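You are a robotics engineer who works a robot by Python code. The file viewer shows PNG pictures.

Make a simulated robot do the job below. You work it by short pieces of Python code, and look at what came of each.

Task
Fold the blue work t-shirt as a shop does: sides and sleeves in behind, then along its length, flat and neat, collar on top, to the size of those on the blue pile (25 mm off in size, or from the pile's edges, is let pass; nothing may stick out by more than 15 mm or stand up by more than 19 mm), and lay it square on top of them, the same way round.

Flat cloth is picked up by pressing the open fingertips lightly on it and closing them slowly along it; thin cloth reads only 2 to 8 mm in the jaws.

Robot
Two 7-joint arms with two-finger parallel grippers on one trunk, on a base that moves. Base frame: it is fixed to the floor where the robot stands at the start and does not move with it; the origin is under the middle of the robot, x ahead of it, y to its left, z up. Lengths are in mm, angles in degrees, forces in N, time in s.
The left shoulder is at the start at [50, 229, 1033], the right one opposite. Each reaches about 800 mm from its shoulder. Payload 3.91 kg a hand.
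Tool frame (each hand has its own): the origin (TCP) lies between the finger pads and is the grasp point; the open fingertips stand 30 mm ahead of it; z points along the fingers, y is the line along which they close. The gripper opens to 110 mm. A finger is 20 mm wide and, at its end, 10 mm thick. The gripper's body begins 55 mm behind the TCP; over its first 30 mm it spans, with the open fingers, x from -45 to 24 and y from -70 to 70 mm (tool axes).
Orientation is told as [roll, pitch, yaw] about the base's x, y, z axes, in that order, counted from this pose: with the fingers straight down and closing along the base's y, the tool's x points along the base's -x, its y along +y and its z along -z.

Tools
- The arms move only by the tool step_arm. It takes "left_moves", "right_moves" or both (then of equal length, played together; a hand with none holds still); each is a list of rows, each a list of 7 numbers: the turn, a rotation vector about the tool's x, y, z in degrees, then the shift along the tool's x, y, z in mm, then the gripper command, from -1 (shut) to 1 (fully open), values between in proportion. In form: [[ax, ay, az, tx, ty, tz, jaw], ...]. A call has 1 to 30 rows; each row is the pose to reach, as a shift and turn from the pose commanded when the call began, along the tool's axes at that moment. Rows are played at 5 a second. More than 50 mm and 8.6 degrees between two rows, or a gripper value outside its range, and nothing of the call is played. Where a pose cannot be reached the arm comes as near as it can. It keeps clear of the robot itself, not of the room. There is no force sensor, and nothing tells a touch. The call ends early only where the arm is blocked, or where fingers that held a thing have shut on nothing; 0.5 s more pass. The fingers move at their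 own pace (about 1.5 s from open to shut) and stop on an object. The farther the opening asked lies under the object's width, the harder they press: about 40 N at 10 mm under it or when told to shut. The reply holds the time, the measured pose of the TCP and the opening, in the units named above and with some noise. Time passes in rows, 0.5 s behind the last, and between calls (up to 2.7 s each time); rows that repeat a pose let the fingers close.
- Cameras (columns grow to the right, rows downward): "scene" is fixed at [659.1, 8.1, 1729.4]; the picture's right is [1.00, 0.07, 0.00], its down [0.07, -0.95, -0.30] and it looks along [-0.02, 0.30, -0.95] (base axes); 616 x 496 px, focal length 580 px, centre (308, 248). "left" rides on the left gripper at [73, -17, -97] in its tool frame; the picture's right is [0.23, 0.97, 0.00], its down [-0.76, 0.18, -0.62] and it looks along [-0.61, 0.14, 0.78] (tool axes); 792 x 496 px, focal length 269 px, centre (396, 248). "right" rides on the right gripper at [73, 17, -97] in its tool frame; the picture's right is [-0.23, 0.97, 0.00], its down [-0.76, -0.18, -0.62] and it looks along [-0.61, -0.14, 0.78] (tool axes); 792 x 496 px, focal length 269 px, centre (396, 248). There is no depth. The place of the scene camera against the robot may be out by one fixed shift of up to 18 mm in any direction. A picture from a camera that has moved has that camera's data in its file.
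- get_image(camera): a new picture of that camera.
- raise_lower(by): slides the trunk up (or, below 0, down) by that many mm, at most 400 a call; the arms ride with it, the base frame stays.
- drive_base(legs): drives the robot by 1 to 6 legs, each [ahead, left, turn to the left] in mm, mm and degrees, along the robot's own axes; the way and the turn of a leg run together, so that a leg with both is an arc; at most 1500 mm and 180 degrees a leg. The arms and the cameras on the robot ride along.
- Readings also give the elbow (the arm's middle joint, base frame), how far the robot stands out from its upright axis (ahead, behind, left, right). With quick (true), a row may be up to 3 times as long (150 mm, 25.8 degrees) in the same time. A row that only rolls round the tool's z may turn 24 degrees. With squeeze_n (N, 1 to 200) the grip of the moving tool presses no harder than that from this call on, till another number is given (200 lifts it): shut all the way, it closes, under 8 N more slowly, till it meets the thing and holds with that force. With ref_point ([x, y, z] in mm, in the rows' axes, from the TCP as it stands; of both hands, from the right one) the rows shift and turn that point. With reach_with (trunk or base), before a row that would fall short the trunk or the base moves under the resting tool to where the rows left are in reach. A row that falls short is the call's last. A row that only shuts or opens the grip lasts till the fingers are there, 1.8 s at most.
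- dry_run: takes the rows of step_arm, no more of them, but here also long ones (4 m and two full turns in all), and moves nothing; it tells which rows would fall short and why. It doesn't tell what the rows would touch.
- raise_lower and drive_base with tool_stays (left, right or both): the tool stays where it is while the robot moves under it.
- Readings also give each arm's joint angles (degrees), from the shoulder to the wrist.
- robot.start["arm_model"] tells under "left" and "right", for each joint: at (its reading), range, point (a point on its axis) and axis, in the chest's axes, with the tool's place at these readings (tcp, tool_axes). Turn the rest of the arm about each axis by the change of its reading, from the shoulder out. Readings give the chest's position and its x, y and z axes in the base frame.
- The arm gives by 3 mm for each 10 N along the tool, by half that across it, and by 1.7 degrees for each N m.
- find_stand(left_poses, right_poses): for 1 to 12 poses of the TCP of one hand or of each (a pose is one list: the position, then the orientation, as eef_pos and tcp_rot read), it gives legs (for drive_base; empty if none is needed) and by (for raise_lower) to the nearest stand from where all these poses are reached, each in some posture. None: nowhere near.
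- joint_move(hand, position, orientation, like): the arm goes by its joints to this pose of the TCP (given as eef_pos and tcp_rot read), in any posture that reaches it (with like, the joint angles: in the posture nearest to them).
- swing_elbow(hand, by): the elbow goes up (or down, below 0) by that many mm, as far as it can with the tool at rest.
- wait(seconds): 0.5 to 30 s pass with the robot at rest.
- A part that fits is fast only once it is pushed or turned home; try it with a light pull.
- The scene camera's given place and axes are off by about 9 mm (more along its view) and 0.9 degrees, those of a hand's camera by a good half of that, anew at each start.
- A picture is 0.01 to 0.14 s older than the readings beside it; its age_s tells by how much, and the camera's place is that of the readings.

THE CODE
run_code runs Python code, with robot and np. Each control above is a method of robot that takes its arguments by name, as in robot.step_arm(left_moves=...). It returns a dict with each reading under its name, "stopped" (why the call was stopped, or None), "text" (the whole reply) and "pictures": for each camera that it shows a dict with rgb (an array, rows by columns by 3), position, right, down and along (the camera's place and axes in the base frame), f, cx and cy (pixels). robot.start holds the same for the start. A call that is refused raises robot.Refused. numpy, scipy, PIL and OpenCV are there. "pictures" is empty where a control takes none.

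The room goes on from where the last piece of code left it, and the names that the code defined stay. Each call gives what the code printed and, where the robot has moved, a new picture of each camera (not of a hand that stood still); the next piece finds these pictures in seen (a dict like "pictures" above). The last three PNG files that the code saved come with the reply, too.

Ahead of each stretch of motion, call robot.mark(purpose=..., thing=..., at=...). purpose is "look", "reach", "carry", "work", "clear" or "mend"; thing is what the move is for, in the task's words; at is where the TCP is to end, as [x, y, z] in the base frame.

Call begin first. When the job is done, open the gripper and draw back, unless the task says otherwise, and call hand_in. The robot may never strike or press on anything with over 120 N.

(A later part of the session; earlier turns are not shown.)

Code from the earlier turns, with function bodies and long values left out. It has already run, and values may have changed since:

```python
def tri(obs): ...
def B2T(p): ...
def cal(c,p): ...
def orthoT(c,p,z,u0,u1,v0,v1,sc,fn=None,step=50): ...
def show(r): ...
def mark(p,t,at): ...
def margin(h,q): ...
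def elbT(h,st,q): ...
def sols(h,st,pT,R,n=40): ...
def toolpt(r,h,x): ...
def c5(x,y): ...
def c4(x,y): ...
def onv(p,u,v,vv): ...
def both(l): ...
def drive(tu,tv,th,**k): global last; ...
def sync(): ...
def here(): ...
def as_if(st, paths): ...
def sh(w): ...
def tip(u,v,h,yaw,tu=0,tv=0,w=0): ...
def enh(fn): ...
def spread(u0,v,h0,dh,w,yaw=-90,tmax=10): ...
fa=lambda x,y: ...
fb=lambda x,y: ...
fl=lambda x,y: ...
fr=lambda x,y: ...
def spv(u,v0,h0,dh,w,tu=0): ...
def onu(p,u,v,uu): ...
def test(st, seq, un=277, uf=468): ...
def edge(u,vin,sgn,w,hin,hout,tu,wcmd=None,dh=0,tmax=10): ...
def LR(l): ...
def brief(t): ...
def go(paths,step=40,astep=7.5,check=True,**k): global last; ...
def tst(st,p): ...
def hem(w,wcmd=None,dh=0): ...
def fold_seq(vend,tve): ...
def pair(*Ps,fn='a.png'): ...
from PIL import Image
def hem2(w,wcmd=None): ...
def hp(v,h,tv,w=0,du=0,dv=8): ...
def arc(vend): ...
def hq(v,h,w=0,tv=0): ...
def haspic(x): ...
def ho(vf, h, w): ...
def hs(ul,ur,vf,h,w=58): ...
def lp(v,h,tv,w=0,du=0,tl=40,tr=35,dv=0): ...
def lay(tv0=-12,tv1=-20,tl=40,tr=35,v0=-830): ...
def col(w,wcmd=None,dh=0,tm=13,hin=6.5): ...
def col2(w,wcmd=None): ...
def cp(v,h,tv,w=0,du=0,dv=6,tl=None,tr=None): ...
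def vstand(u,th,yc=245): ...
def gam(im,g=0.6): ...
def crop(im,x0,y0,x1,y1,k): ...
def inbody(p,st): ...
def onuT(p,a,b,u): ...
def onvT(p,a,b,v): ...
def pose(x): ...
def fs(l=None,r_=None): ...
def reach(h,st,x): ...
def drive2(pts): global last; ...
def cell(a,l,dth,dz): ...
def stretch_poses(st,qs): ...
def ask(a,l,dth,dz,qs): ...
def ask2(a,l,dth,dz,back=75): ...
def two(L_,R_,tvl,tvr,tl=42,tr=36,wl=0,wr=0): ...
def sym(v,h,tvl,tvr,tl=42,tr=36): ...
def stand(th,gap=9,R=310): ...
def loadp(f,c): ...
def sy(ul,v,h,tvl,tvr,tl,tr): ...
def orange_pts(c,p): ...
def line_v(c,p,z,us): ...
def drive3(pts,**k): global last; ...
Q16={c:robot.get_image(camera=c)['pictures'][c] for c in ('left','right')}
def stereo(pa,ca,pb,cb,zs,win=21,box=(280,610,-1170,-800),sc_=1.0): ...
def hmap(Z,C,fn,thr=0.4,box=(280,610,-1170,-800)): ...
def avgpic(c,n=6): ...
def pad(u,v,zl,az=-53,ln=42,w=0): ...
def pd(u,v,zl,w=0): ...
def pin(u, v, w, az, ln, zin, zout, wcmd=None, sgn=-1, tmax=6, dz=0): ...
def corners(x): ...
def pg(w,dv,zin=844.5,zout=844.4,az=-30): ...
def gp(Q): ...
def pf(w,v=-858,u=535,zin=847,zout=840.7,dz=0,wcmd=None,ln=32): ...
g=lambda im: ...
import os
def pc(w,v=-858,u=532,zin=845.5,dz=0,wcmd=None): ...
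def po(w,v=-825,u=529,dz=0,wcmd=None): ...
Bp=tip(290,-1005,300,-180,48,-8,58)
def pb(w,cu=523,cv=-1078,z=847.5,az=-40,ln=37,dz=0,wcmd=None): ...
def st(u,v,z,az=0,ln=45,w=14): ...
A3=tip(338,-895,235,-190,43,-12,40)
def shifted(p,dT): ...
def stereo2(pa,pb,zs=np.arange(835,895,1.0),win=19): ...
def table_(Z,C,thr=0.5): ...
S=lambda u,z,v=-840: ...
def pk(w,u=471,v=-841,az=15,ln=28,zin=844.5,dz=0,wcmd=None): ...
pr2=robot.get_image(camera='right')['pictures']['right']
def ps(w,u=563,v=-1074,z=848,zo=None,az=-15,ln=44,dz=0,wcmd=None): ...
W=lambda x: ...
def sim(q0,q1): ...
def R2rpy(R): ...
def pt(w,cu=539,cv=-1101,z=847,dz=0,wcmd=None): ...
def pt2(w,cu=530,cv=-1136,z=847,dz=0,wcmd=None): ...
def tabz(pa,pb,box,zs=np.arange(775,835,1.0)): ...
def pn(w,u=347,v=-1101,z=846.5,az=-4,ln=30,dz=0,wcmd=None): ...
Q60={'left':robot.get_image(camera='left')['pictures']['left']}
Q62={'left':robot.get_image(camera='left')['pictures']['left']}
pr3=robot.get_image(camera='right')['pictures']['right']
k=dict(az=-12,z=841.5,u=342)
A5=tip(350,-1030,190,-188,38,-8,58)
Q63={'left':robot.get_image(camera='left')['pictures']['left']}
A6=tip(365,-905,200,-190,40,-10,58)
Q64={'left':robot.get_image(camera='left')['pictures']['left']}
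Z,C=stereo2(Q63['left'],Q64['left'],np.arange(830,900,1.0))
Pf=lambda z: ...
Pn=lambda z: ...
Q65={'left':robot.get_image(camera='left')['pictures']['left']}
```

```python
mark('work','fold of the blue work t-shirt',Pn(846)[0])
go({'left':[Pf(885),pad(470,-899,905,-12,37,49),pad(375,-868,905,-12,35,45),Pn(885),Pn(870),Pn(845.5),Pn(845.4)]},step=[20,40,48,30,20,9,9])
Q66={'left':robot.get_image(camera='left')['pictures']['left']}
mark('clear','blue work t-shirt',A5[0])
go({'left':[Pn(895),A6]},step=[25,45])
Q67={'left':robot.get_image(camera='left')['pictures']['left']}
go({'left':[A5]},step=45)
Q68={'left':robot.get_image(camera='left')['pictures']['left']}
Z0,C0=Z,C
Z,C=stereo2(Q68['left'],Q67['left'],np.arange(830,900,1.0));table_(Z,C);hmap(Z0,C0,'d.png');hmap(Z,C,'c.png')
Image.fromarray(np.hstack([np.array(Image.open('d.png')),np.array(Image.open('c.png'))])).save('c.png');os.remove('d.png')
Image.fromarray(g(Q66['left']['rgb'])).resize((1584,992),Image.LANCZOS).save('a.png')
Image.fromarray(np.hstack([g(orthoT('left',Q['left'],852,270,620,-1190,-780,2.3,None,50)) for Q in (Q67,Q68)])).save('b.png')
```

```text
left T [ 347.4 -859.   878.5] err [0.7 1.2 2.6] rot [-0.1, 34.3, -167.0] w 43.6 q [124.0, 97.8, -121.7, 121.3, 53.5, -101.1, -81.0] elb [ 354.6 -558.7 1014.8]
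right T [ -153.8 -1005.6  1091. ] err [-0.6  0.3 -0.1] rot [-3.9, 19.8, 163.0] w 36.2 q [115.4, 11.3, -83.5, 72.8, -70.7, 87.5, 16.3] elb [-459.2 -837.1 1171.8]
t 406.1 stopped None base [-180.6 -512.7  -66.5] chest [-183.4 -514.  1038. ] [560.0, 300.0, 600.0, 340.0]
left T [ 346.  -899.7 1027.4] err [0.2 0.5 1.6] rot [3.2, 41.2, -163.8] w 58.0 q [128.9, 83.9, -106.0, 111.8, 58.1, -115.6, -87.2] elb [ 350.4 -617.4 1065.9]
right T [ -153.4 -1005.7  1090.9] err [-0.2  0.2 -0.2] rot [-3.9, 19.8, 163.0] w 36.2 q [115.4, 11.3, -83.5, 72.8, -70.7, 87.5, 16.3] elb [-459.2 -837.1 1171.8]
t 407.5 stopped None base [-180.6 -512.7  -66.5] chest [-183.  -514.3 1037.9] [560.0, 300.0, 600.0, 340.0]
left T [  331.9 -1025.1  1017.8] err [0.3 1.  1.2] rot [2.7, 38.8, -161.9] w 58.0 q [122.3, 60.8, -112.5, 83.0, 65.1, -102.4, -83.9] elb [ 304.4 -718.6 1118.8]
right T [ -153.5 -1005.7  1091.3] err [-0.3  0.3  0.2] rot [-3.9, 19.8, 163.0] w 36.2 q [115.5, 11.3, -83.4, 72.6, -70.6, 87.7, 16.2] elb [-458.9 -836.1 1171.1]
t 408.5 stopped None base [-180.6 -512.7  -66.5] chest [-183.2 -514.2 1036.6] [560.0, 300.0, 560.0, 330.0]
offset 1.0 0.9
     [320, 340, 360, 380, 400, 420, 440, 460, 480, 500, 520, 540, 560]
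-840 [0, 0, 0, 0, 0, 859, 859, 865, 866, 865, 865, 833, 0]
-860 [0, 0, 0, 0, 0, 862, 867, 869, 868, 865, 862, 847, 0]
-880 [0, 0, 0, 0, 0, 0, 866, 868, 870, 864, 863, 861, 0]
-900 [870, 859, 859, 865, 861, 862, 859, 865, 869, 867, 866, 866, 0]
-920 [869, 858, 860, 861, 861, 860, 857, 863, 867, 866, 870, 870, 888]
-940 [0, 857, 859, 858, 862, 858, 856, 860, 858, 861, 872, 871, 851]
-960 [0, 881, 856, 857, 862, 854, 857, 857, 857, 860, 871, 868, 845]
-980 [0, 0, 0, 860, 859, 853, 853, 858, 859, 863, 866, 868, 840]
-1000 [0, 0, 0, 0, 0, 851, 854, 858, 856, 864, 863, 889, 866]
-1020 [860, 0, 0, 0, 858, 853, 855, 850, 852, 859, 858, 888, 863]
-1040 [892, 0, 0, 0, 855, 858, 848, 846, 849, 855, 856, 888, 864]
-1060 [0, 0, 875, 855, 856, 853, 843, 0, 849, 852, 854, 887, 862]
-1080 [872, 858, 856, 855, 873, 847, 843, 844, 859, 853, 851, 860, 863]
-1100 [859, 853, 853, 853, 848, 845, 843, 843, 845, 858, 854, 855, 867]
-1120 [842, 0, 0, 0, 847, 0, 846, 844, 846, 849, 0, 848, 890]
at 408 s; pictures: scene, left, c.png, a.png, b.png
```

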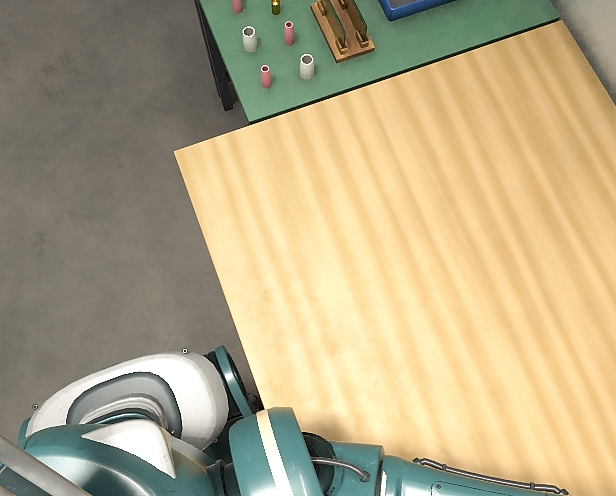

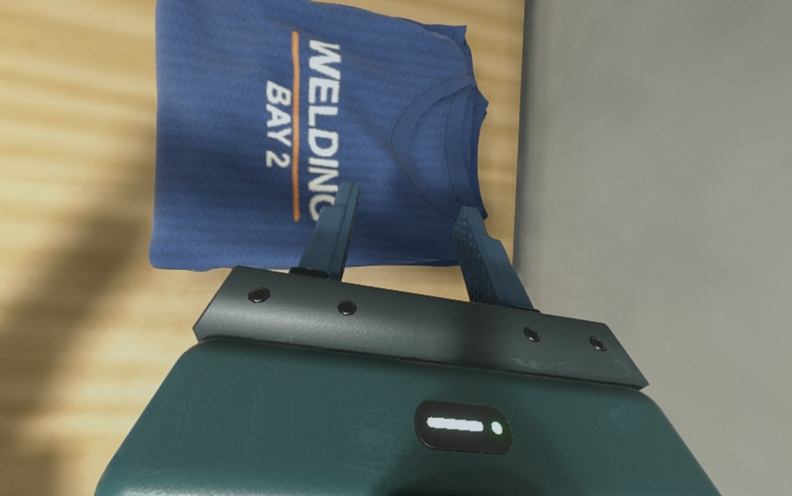

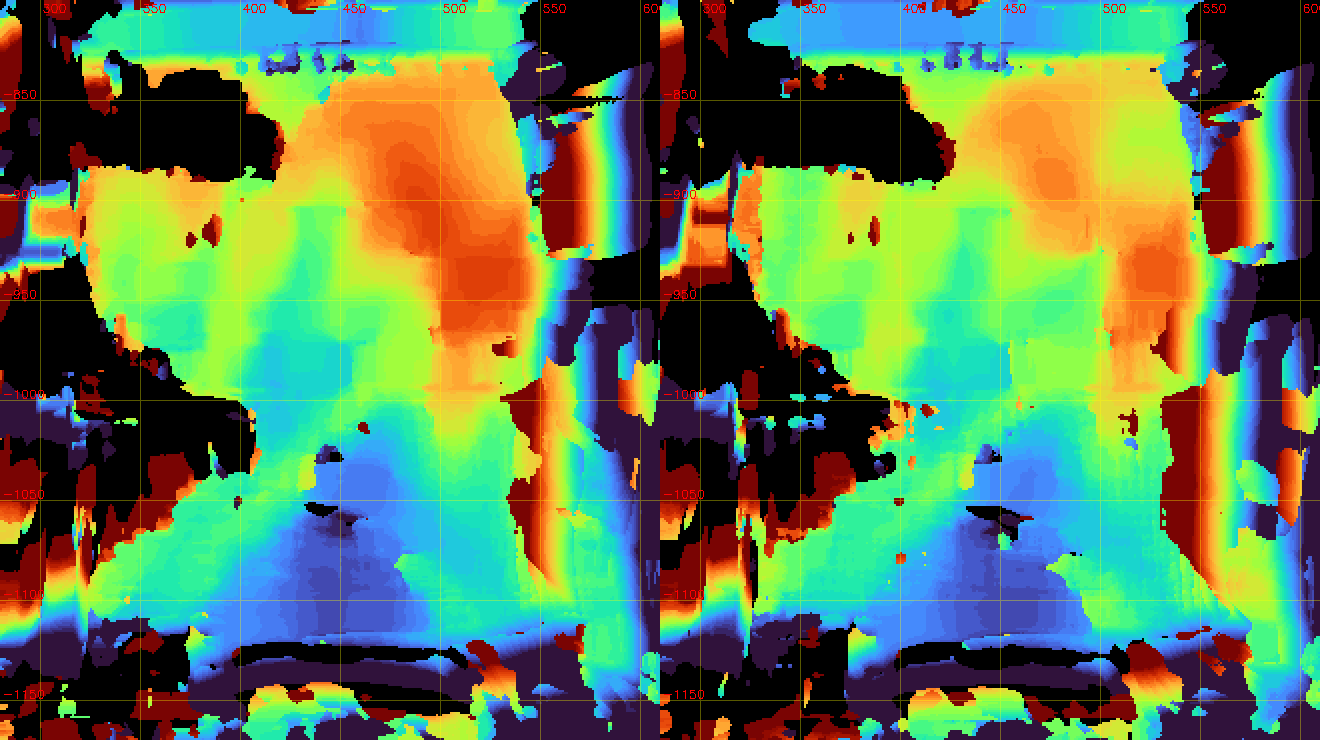

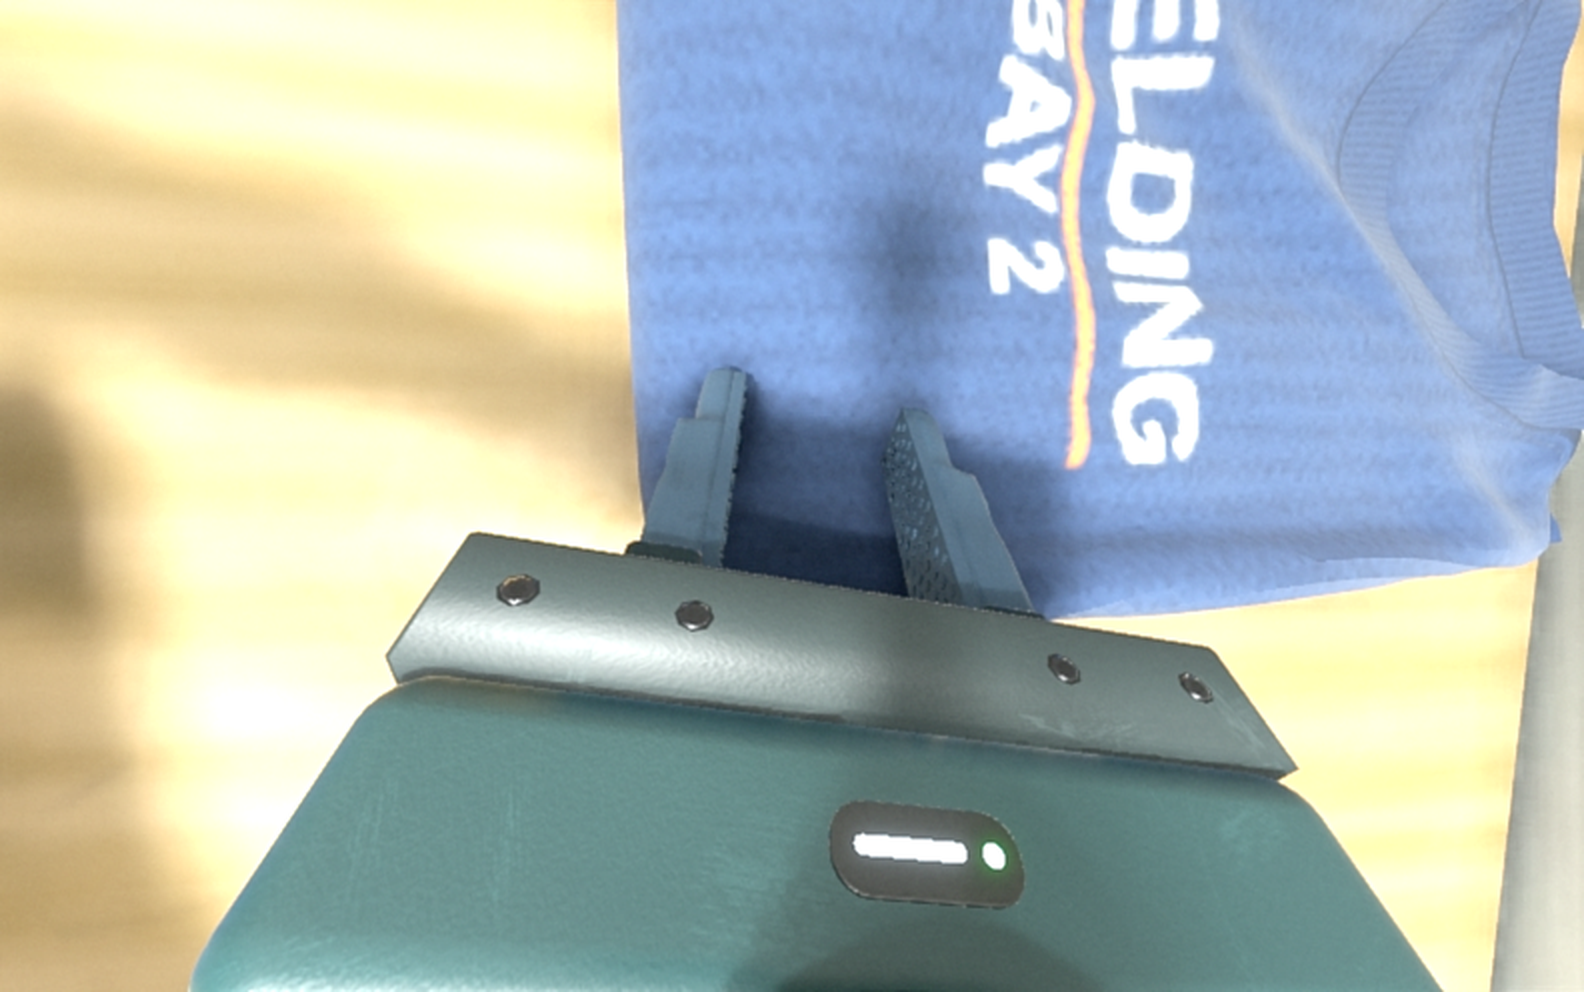

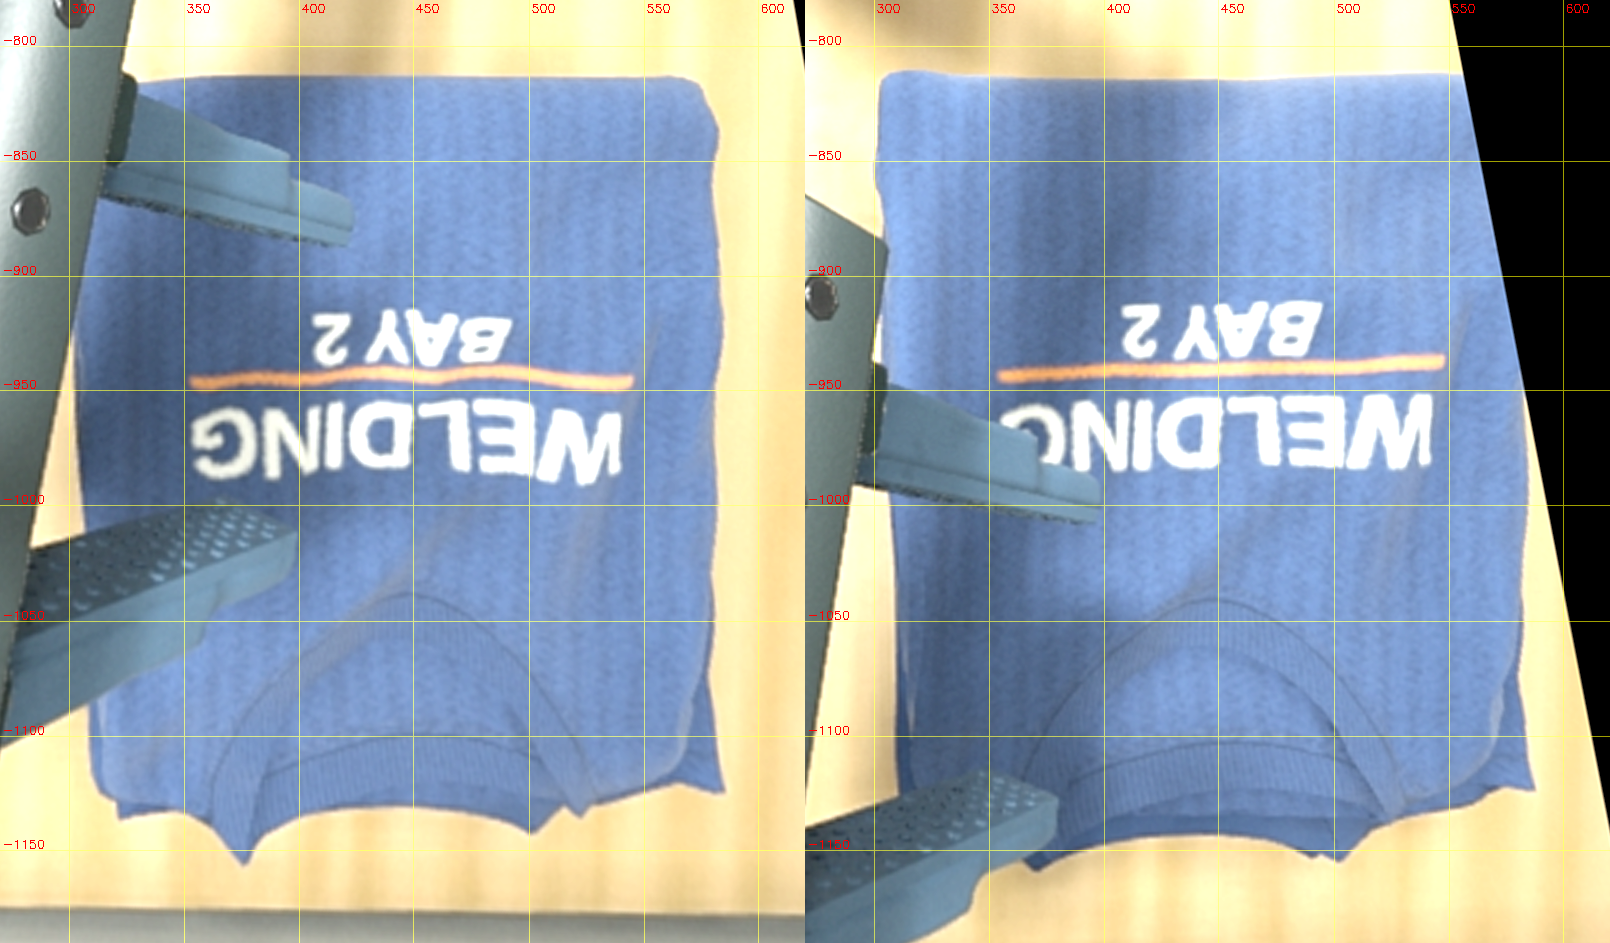

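```python
pr4=robot.get_image(camera='right')['pictures']['right']
Image.fromarray(np.hstack([g(orthoT('right',p_,850,240,400,-960,-760,3,None,20)) for p_ in (Q16['right'],pr3,pr4)])).save('c.png')
Image.fromarray(np.hstack([np.array(crop(Q67['left']['rgb'],490,50,590,290,5)),np.array(crop(Q65['left']['rgb'],680,210,780,450,5)),np.array(crop(Q68['left']['rgb'],420,20,520,260,5))])).save('a.png')
```

```text
at 408 s; pictures: c.png, a.png
```

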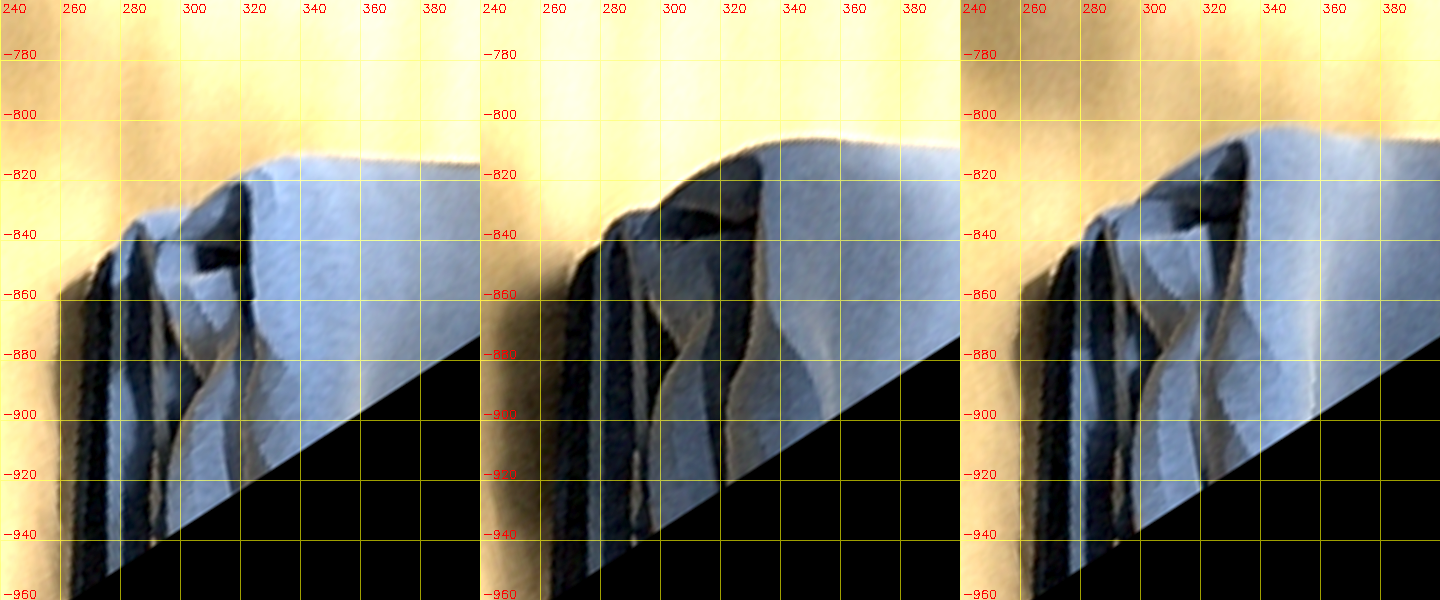

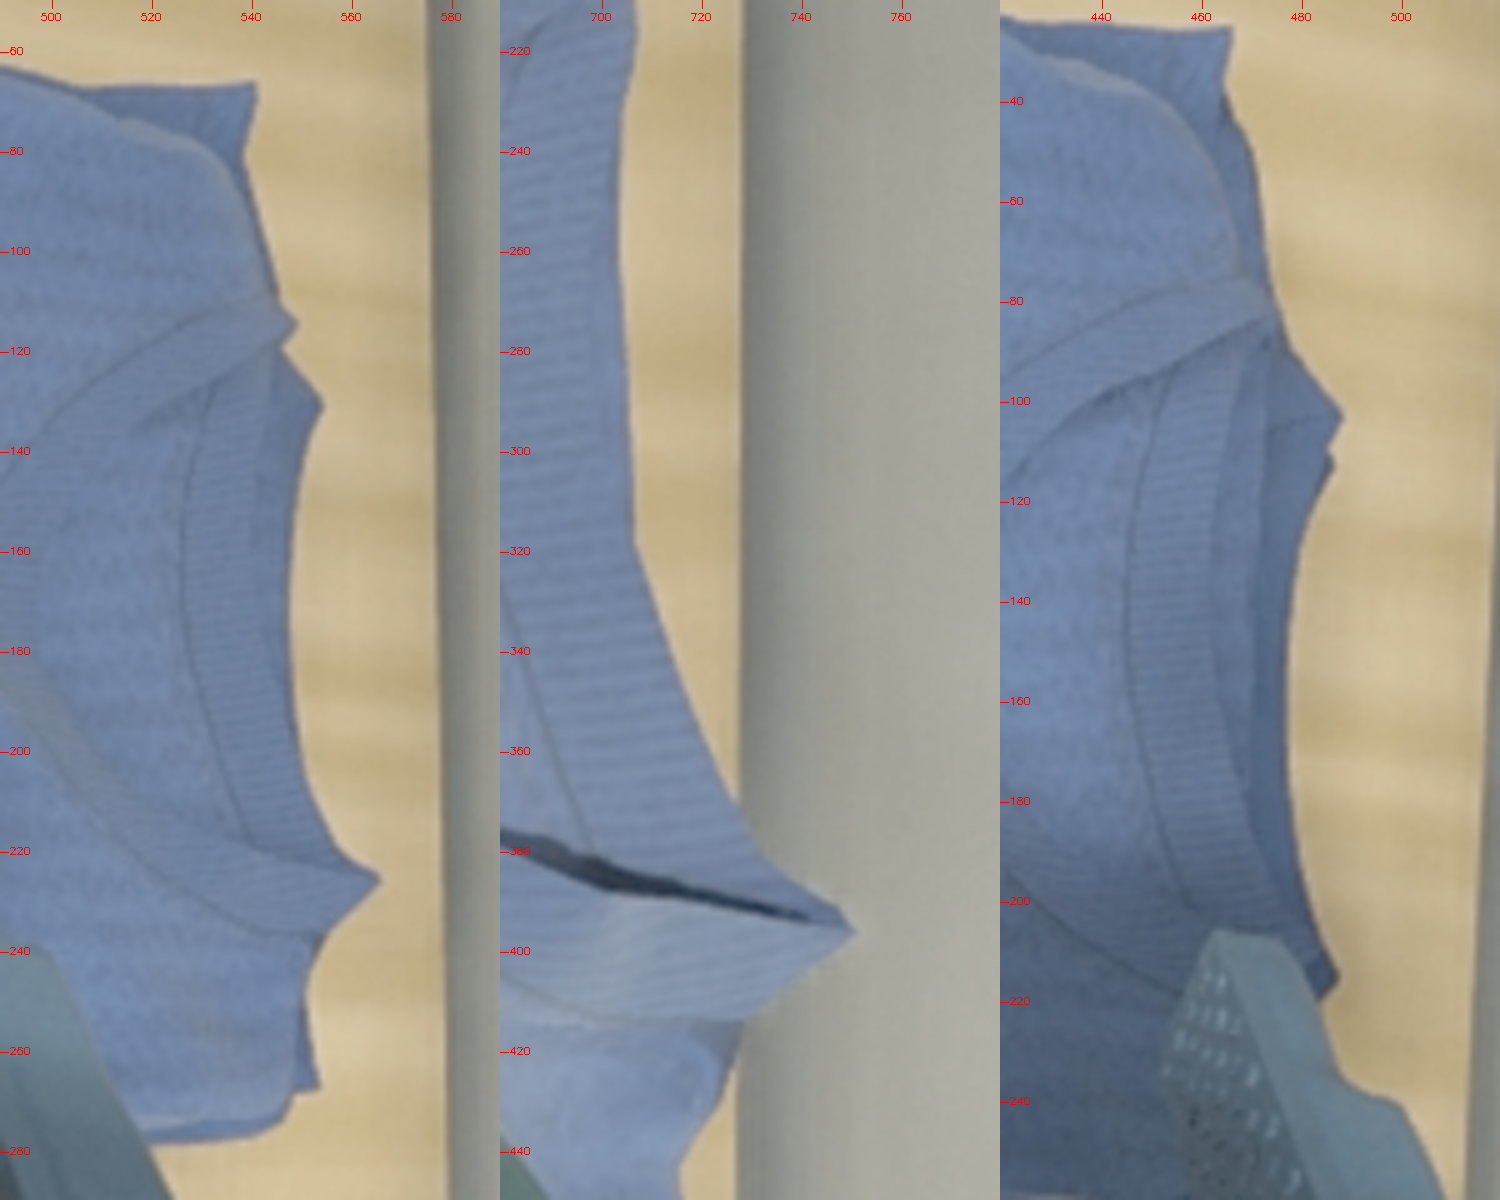

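```python
L=lambda Q:cal('left',Q['left'])
def T3(o): x,e=tri(o);return B2T(x).round(1),e
print('near tip',T3([(L(Q67),566,226),(L(Q65),751,396)]))
print('far tip',T3([(L(Q67),549.5,114.5),(L(Q65),715.5,184),(L(Q68),474,82)]))
print('far hem corner',T3([(L(Q67),541,66),(L(Q65),710,97),(L(Q68),466,25.5)]))
print('near hem corner',T3([(L(Q67),553.5,267),(L(Q65),724,468)]))
print('pile far tip',T3([(L(Q67),554.5,131),(L(Q68),488.5,103)]))
Pc=B2T(np.array(cal('right',pr4)['position']));print(Pc)
for nm,(u,v),ut in (('loop top edge',(336,-815),304),('edge -860',(331,-860),303),('edge -900',(323,-900),305),('tube top -900',(340,-900),318),('pile edge',(286,-880),305)):
    f=(ut-Pc[0])/(u-Pc[0]);print(nm,'z',round(Pc[2]+f*(850-Pc[2]),1),'v',round(Pc[1]+f*(v-Pc[1])))
```

```text
near tip (array([  374.7, -1149.7,   859.6]), [0.3, 0.3])
far tip (array([  524.7, -1137.7,   848.8]), [1.3, 0.6, 1.1])
far hem corner (array([  582.6, -1121.9,   855.6]), [0.3, 0.5, 0.8])
near hem corner (array([  322.4, -1133.3,   855.7]), [0.4, 0.4])
pile far tip (array([  517.7, -1170.7,   822. ]), [1.4, 1.4])
[ -144.3 -1050.1  1201. ]
loop top edge z 873.4 v -831
edge -860 z 870.7 v -871
edge -900 z 863.5 v -906
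tube top -900 z 865.9 v -907
pile edge z 834.5 v -872
at 408 s; pictures: none, as the robot has not moved
```

```python
P1=lambda z: pad(538,-930,z,-14,38,40)
P2=lambda z: pad(470,-866,z,-12,36,36)
P3=lambda z: pad(322,-848,z,-15,33,20)
seq=[P1(905),P1(876),P1(848),P1(886),pad(520,-913,898,-13,37,39),pad(485,-880,898,-12,36,37),P2(884),P2(870),P2(845),P2(886)]
seq2=[pad(440,-862,902,-13,35,32),pad(345,-850,902,-15,33,22),P3(888),P3(874),P3(847),P3(890)]
print(tst(None,{'left':seq+seq2+[A6]}))
mark('work','fold of the blue work t-shirt',P2(845)[0])
go({'left':seq},step=[48,30,10,20,40,48,40,20,10,22])
mark('work','fold of the blue work t-shirt',P3(847)[0])
go({'left':seq2+[A6]},step=[40,48,40,20,10,22,45])
Q69={'left':robot.get_image(camera='left')['pictures']['left']}
mark('clear','blue work t-shirt',Bp[0])
go({'left':[A5]},step=45)
Q70={'left':robot.get_image(camera='left')['pictures']['left']}
Z0,C0=Z,C
Z,C=stereo2(Q70['left'],Q69['left'],np.arange(830,900,1.0));table_(Z,C);hmap(Z0,C0,'d.png');hmap(Z,C,'c.png')
Image.fromarray(np.hstack([np.array(Image.open('d.png')),np.array(Image.open('c.png'))])).save('c.png');os.remove('d.png')
pr5=robot.get_image(camera='right')['pictures']['right']
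Image.fromarray(np.hstack([g(orthoT('right',p_,850,240,400,-960,-760,3,None,20)) for p_ in (pr4,pr5)])).save('a.png')
Image.fromarray(np.hstack([g(orthoT('left',Q['left'],852,270,620,-1190,-780,2.3,None,50)) for Q in (Q69,Q70)])).save('b.png')
```

```text
every row is in reach
left T [ 461.8 -862.8  918.3] err [1.2 1.2 2.2] rot [-0.2, 36.2, -167.0] w 36.8 q [122.2, 100.5, -110.9, 102.9, 50.9, -95.1, -103.3] elb [ 353.2 -545.  1010.9]
right T [ -153.6 -1005.8  1090.9] err [-0.4  0.1 -0.2] rot [-3.9, 19.8, 163.0] w 36.2 q [115.4, 11.3, -83.5, 72.8, -70.7, 87.5, 16.3] elb [-459.3 -836.8 1171.9]
t 413.0 stopped None base [-180.6 -512.7  -66.5] chest [-183.3 -514.2 1037.8] [560.0, 300.0, 680.0, 340.0]
left T [ 346.2 -899.9 1027.1] err [0.4 0.3 1.3] rot [3.5, 41.4, -163.5] w 58.4 q [131.8, 83.9, -109.2, 112.0, 58.2, -115.1, -86.8] elb [ 350.7 -616.6 1067. ]
right T [ -153.7 -1005.9  1090.5] err [-0.5  0.  -0.6] rot [-3.9, 19.8, 163.0] w 36.2 q [115.4, 11.3, -83.5, 72.8, -70.7, 87.5, 16.3] elb [-459.3 -836.8 1171.9]
t 416.1 stopped None base [-180.6 -512.7  -66.5] chest [-183.3 -514.2 1037.6] [560.0, 300.0, 600.0, 340.0]
left T [  331.9 -1025.9  1017.5] err [0.3 0.2 0.9] rot [2.9, 38.9, -161.9] w 58.4 q [120.4, 61.2, -110.2, 83.2, 63.8, -102.9, -84.1] elb [ 304.9 -719.8 1115.9]
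right T [ -153.4 -1005.6  1091.1] err [-0.2  0.3  0. ] rot [-3.8, 19.8, 163.0] w 36.2 q [115.4, 11.3, -83.5, 72.9, -70.7, 87.5, 16.3] elb [-459.3 -836.8 1171.9]
t 417.1 stopped None base [-180.6 -512.7  -66.5] chest [-183.2 -514.  1038. ] [560.0, 300.0, 560.0, 340.0]
offset 1.0 0.91
     [320, 340, 360, 380, 400, 420, 440, 460, 480, 500, 520, 540, 560]
-840 [0, 0, 0, 0, 0, 859, 858, 864, 864, 866, 867, 835, 0]
-860 [0, 0, 0, 0, 0, 873, 867, 866, 867, 868, 865, 836, 0]
-880 [839, 0, 0, 0, 0, 0, 865, 863, 868, 868, 865, 862, 883]
-900 [868, 858, 858, 867, 862, 864, 857, 860, 867, 871, 868, 863, 832]
-920 [853, 857, 860, 861, 863, 862, 856, 860, 865, 871, 869, 862, 839]
-940 [0, 857, 860, 859, 862, 858, 856, 860, 860, 865, 870, 864, 839]
-960 [0, 872, 857, 857, 861, 855, 857, 857, 859, 866, 868, 860, 830]
-980 [0, 0, 0, 859, 858, 853, 854, 859, 861, 866, 862, 859, 862]
-1000 [0, 0, 0, 0, 0, 853, 856, 859, 857, 866, 863, 889, 866]
-1020 [0, 0, 0, 0, 0, 854, 857, 852, 853, 861, 858, 865, 863]
-1040 [897, 0, 893, 0, 857, 859, 849, 848, 851, 857, 857, 887, 863]
-1060 [860, 0, 874, 856, 858, 853, 845, 849, 851, 853, 855, 861, 862]
-1080 [868, 857, 856, 856, 852, 848, 845, 846, 847, 854, 853, 862, 861]
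-1100 [859, 855, 854, 854, 849, 847, 846, 846, 847, 856, 855, 859, 858]
-1120 [842, 0, 0, 858, 848, 0, 846, 845, 847, 850, 893, 847, 889]
at 417 s; pictures: scene, c.png, a.png, b.png
```

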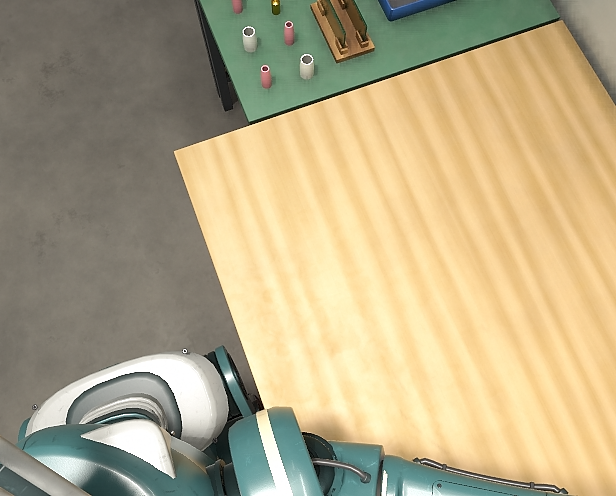

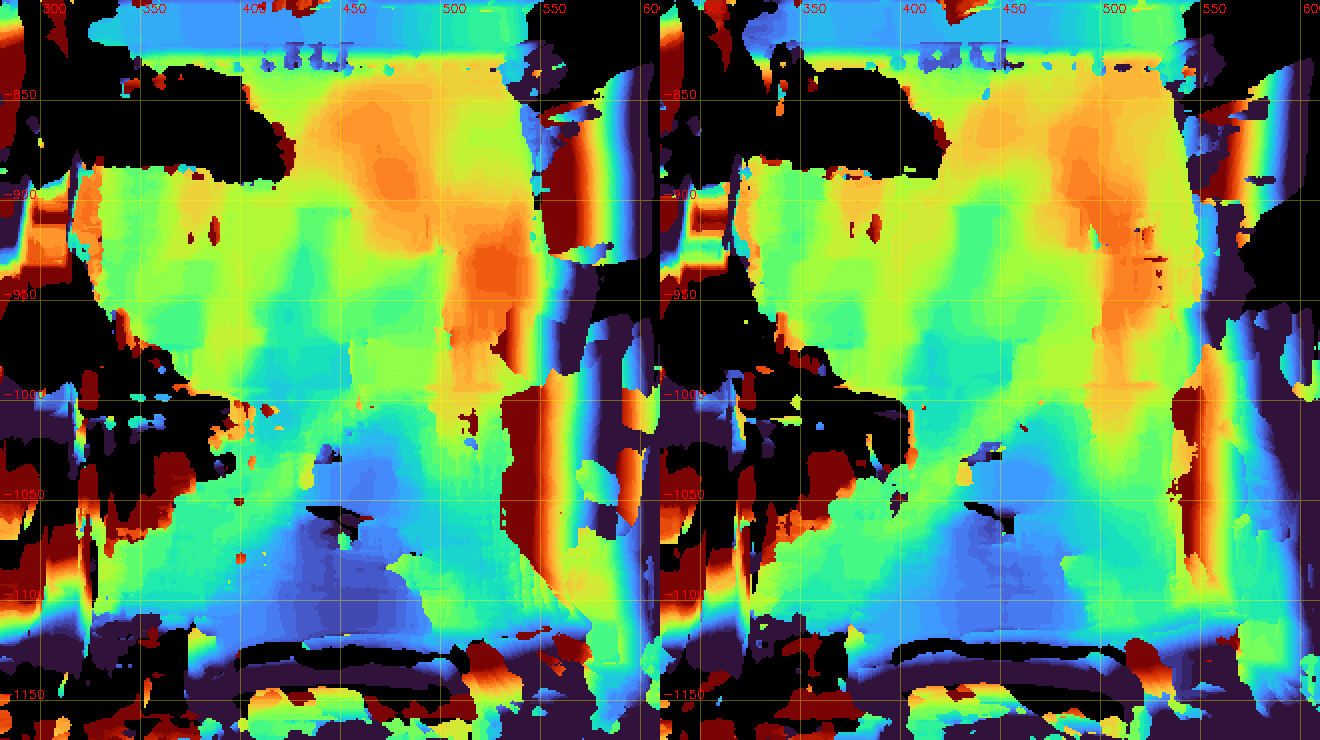

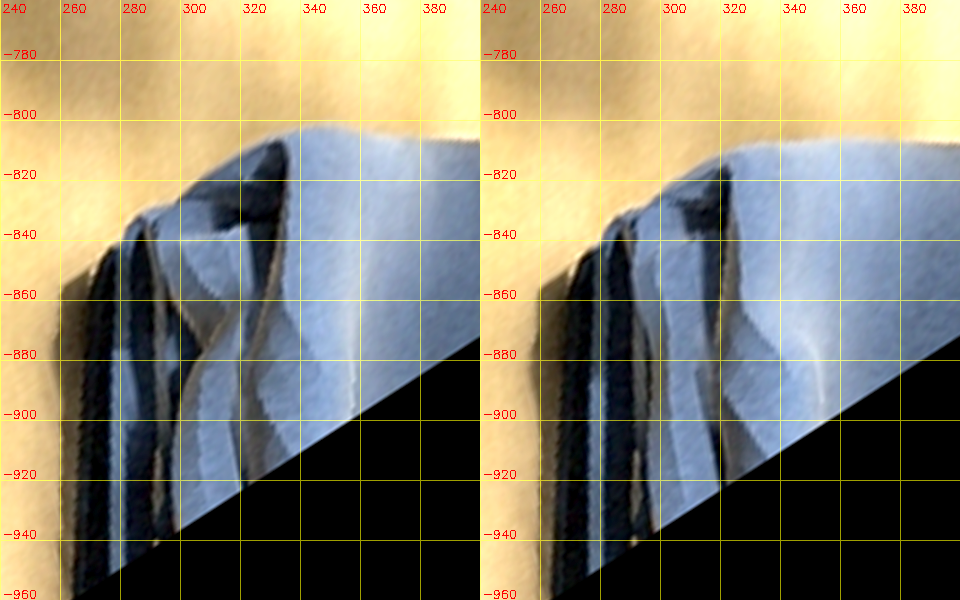

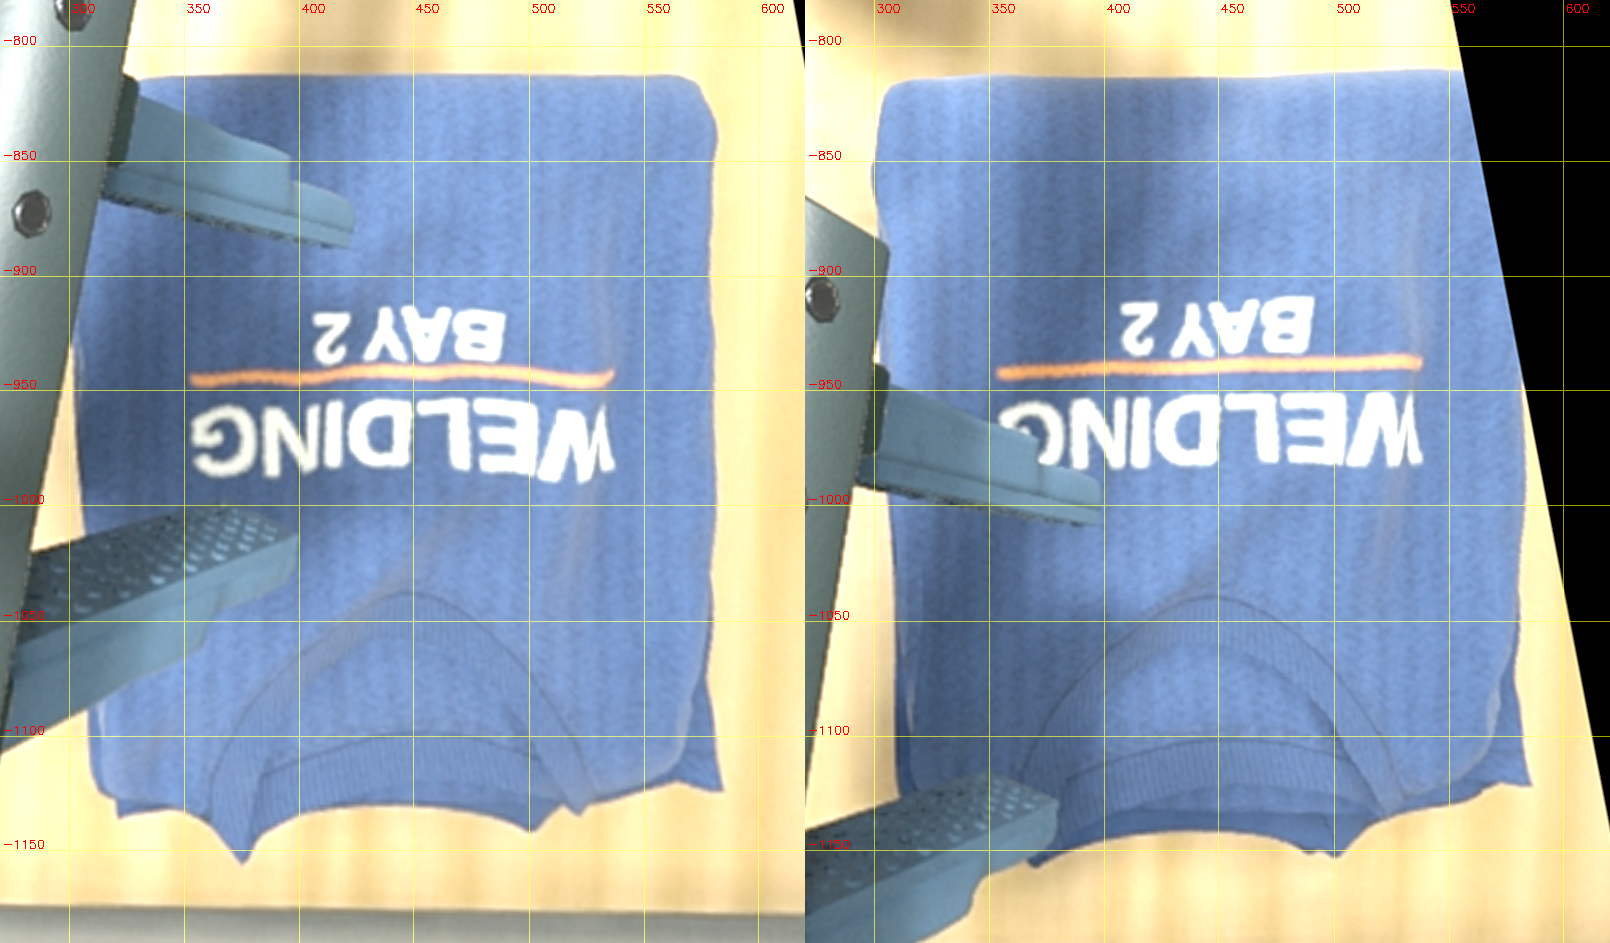

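```python
for F in (tip(225,-1010,310,-190,48,-10,80),tip(250,-1010,310,-188,47,-10,80),Bp):
    t=tst(None,{'left':[F]});print(t)
    if 'every' in t: break
mark('clear','blue work t-shirt',F[0])
go({'left':[F]},step=45)
Q71={'left':robot.get_image(camera='left')['pictures']['left']}
Image.fromarray(Q71['left']['rgb']).resize((1584,992),Image.LANCZOS).save('a.png')
Image.fromarray(g(orthoT('left',Q71['left'],850,250,640,-1200,-770,2.5,None,25))).save('b.png')
Z,C=stereo2(Q70['left'],Q71['left'],np.arange(830,900,1.0));table_(Z,C);hmap(Z,C,'c.png')
```

```text
every row is in reach
left T [  203.  -1004.6  1133.7] err [0.1 0.8 0.8] rot [2.0, 49.2, -164.1] w 79.8 q [140.3, 42.0, -122.5, 89.0, 77.3, -114.5, -74.1] elb [ 237.3 -734.6 1215.9]
right T [ -153.4 -1005.9  1090.7] err [-0.2 -0.  -0.4] rot [-3.9, 19.7, 163.0] w 36.2 q [115.4, 11.3, -83.5, 72.7, -70.7, 87.6, 16.2] elb [-459.1 -837.  1171. ]
t 418.4 stopped None base [-180.6 -512.7  -66.5] chest [-183.1 -514.4 1037. ] [560.0, 300.0, 500.0, 330.0]
offset 0.0 0.93
     [320, 340, 360, 380, 400, 420, 440, 460, 480, 500, 520, 540, 560]
-840 [870, 867, 867, 867, 864, 862, 862, 866, 866, 869, 870, 0, 0]
-860 [868, 863, 865, 869, 869, 864, 868, 869, 868, 870, 867, 0, 0]
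-880 [867, 861, 863, 870, 869, 866, 868, 867, 869, 872, 869, 864, 0]
-900 [0, 861, 862, 869, 865, 865, 861, 861, 870, 873, 870, 865, 0]
-920 [866, 0, 863, 865, 865, 864, 860, 864, 869, 874, 872, 867, 867]
-940 [0, 0, 864, 862, 865, 861, 860, 863, 863, 866, 870, 869, 0]
-960 [0, 0, 861, 861, 862, 858, 861, 860, 861, 871, 888, 863, 839]
-980 [0, 0, 0, 862, 861, 857, 859, 862, 864, 871, 871, 866, 863]
-1000 [0, 0, 0, 0, 889, 857, 860, 863, 862, 869, 867, 887, 867]
-1020 [0, 860, 859, 860, 859, 859, 860, 856, 859, 866, 865, 885, 873]
-1040 [0, 860, 859, 860, 859, 864, 859, 853, 857, 861, 864, 872, 863]
-1060 [0, 860, 859, 860, 863, 854, 851, 0, 856, 858, 862, 872, 862]
-1080 [861, 863, 860, 862, 857, 851, 850, 850, 858, 859, 860, 876, 865]
-1100 [0, 860, 858, 861, 854, 851, 850, 850, 851, 860, 897, 878, 865]
-1120 [860, 0, 897, 886, 878, 853, 854, 850, 851, 871, 859, 853, 848]
at 418 s; pictures: scene, left, a.png, b.png, c.png
```

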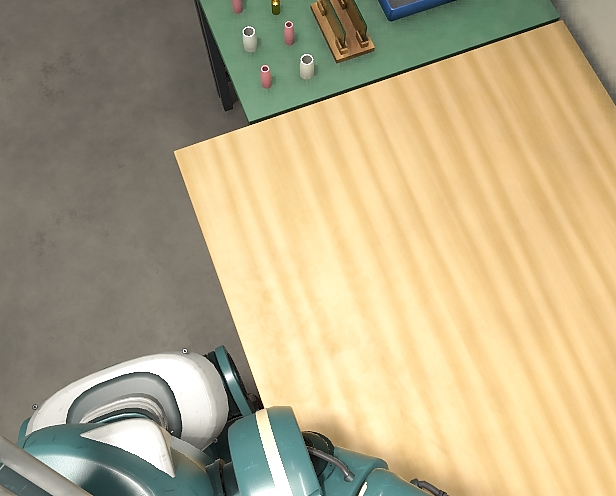

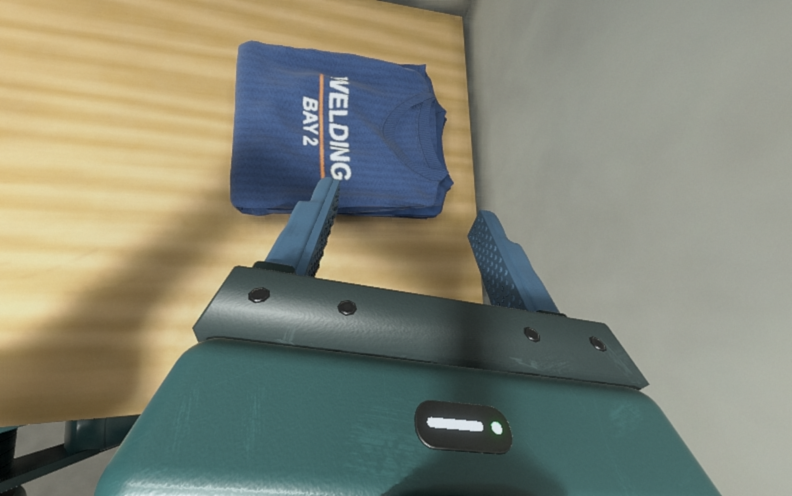

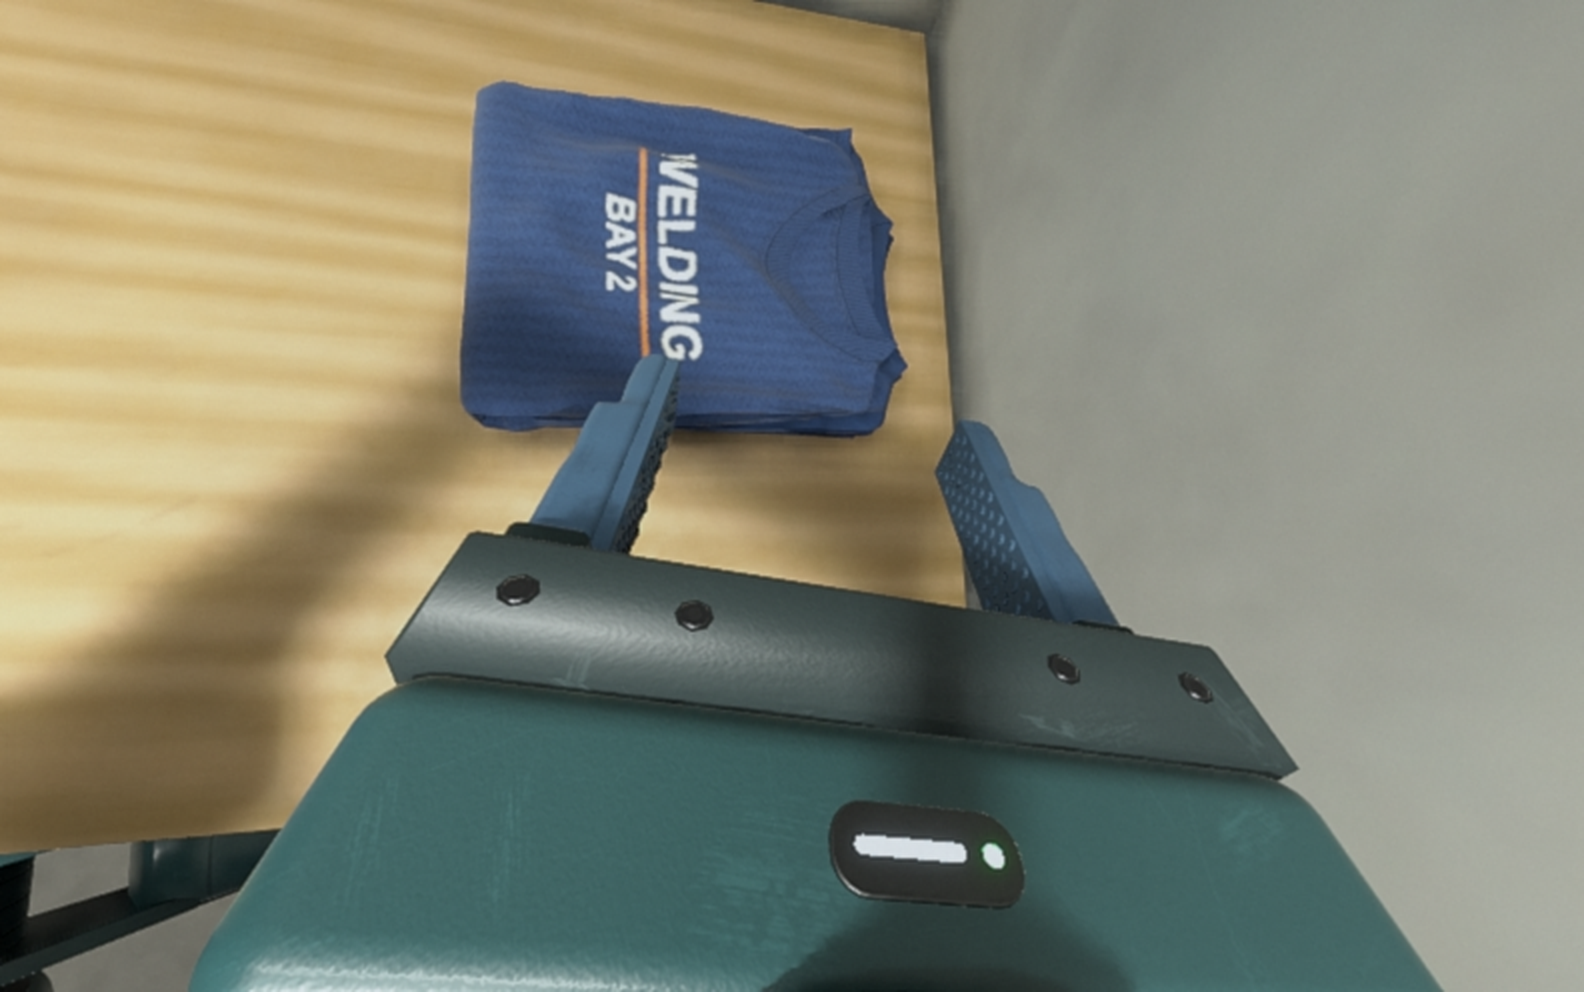

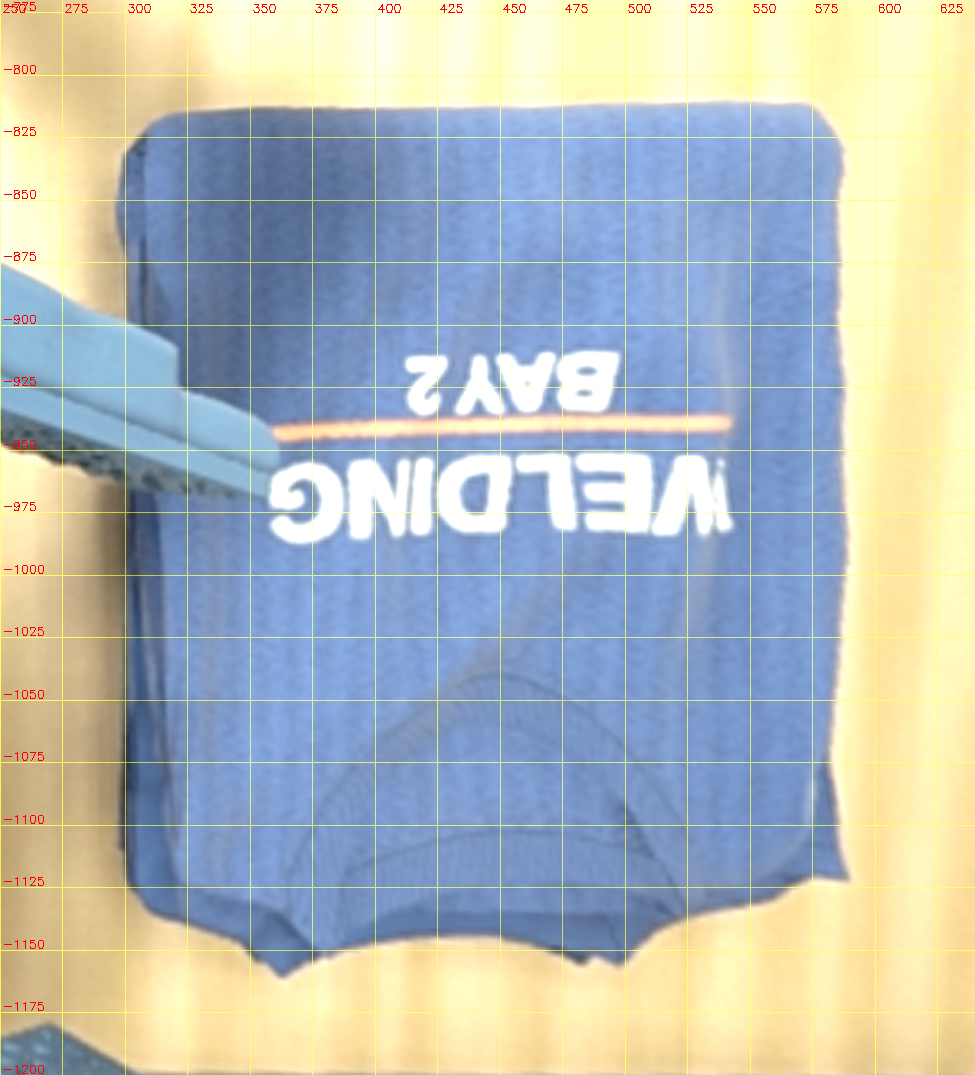

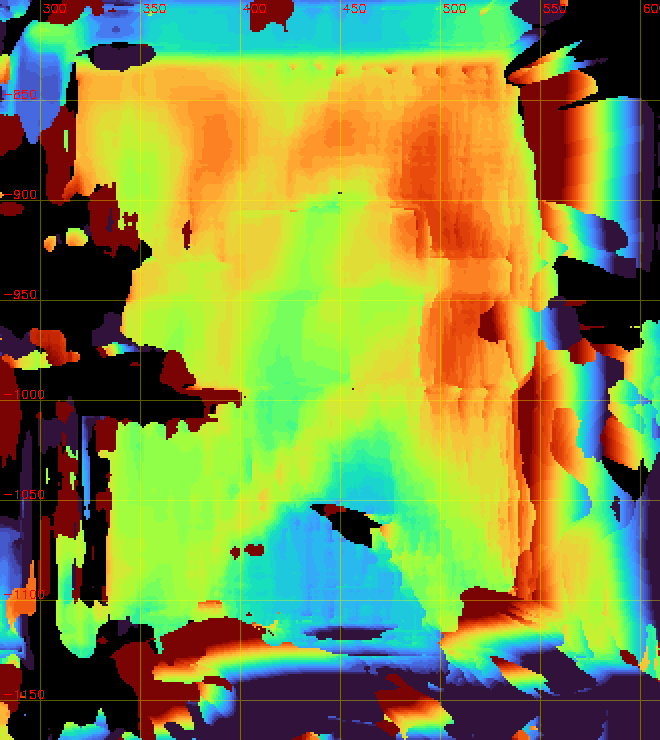

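Request:
hand_in()

```text
Handed in.
```

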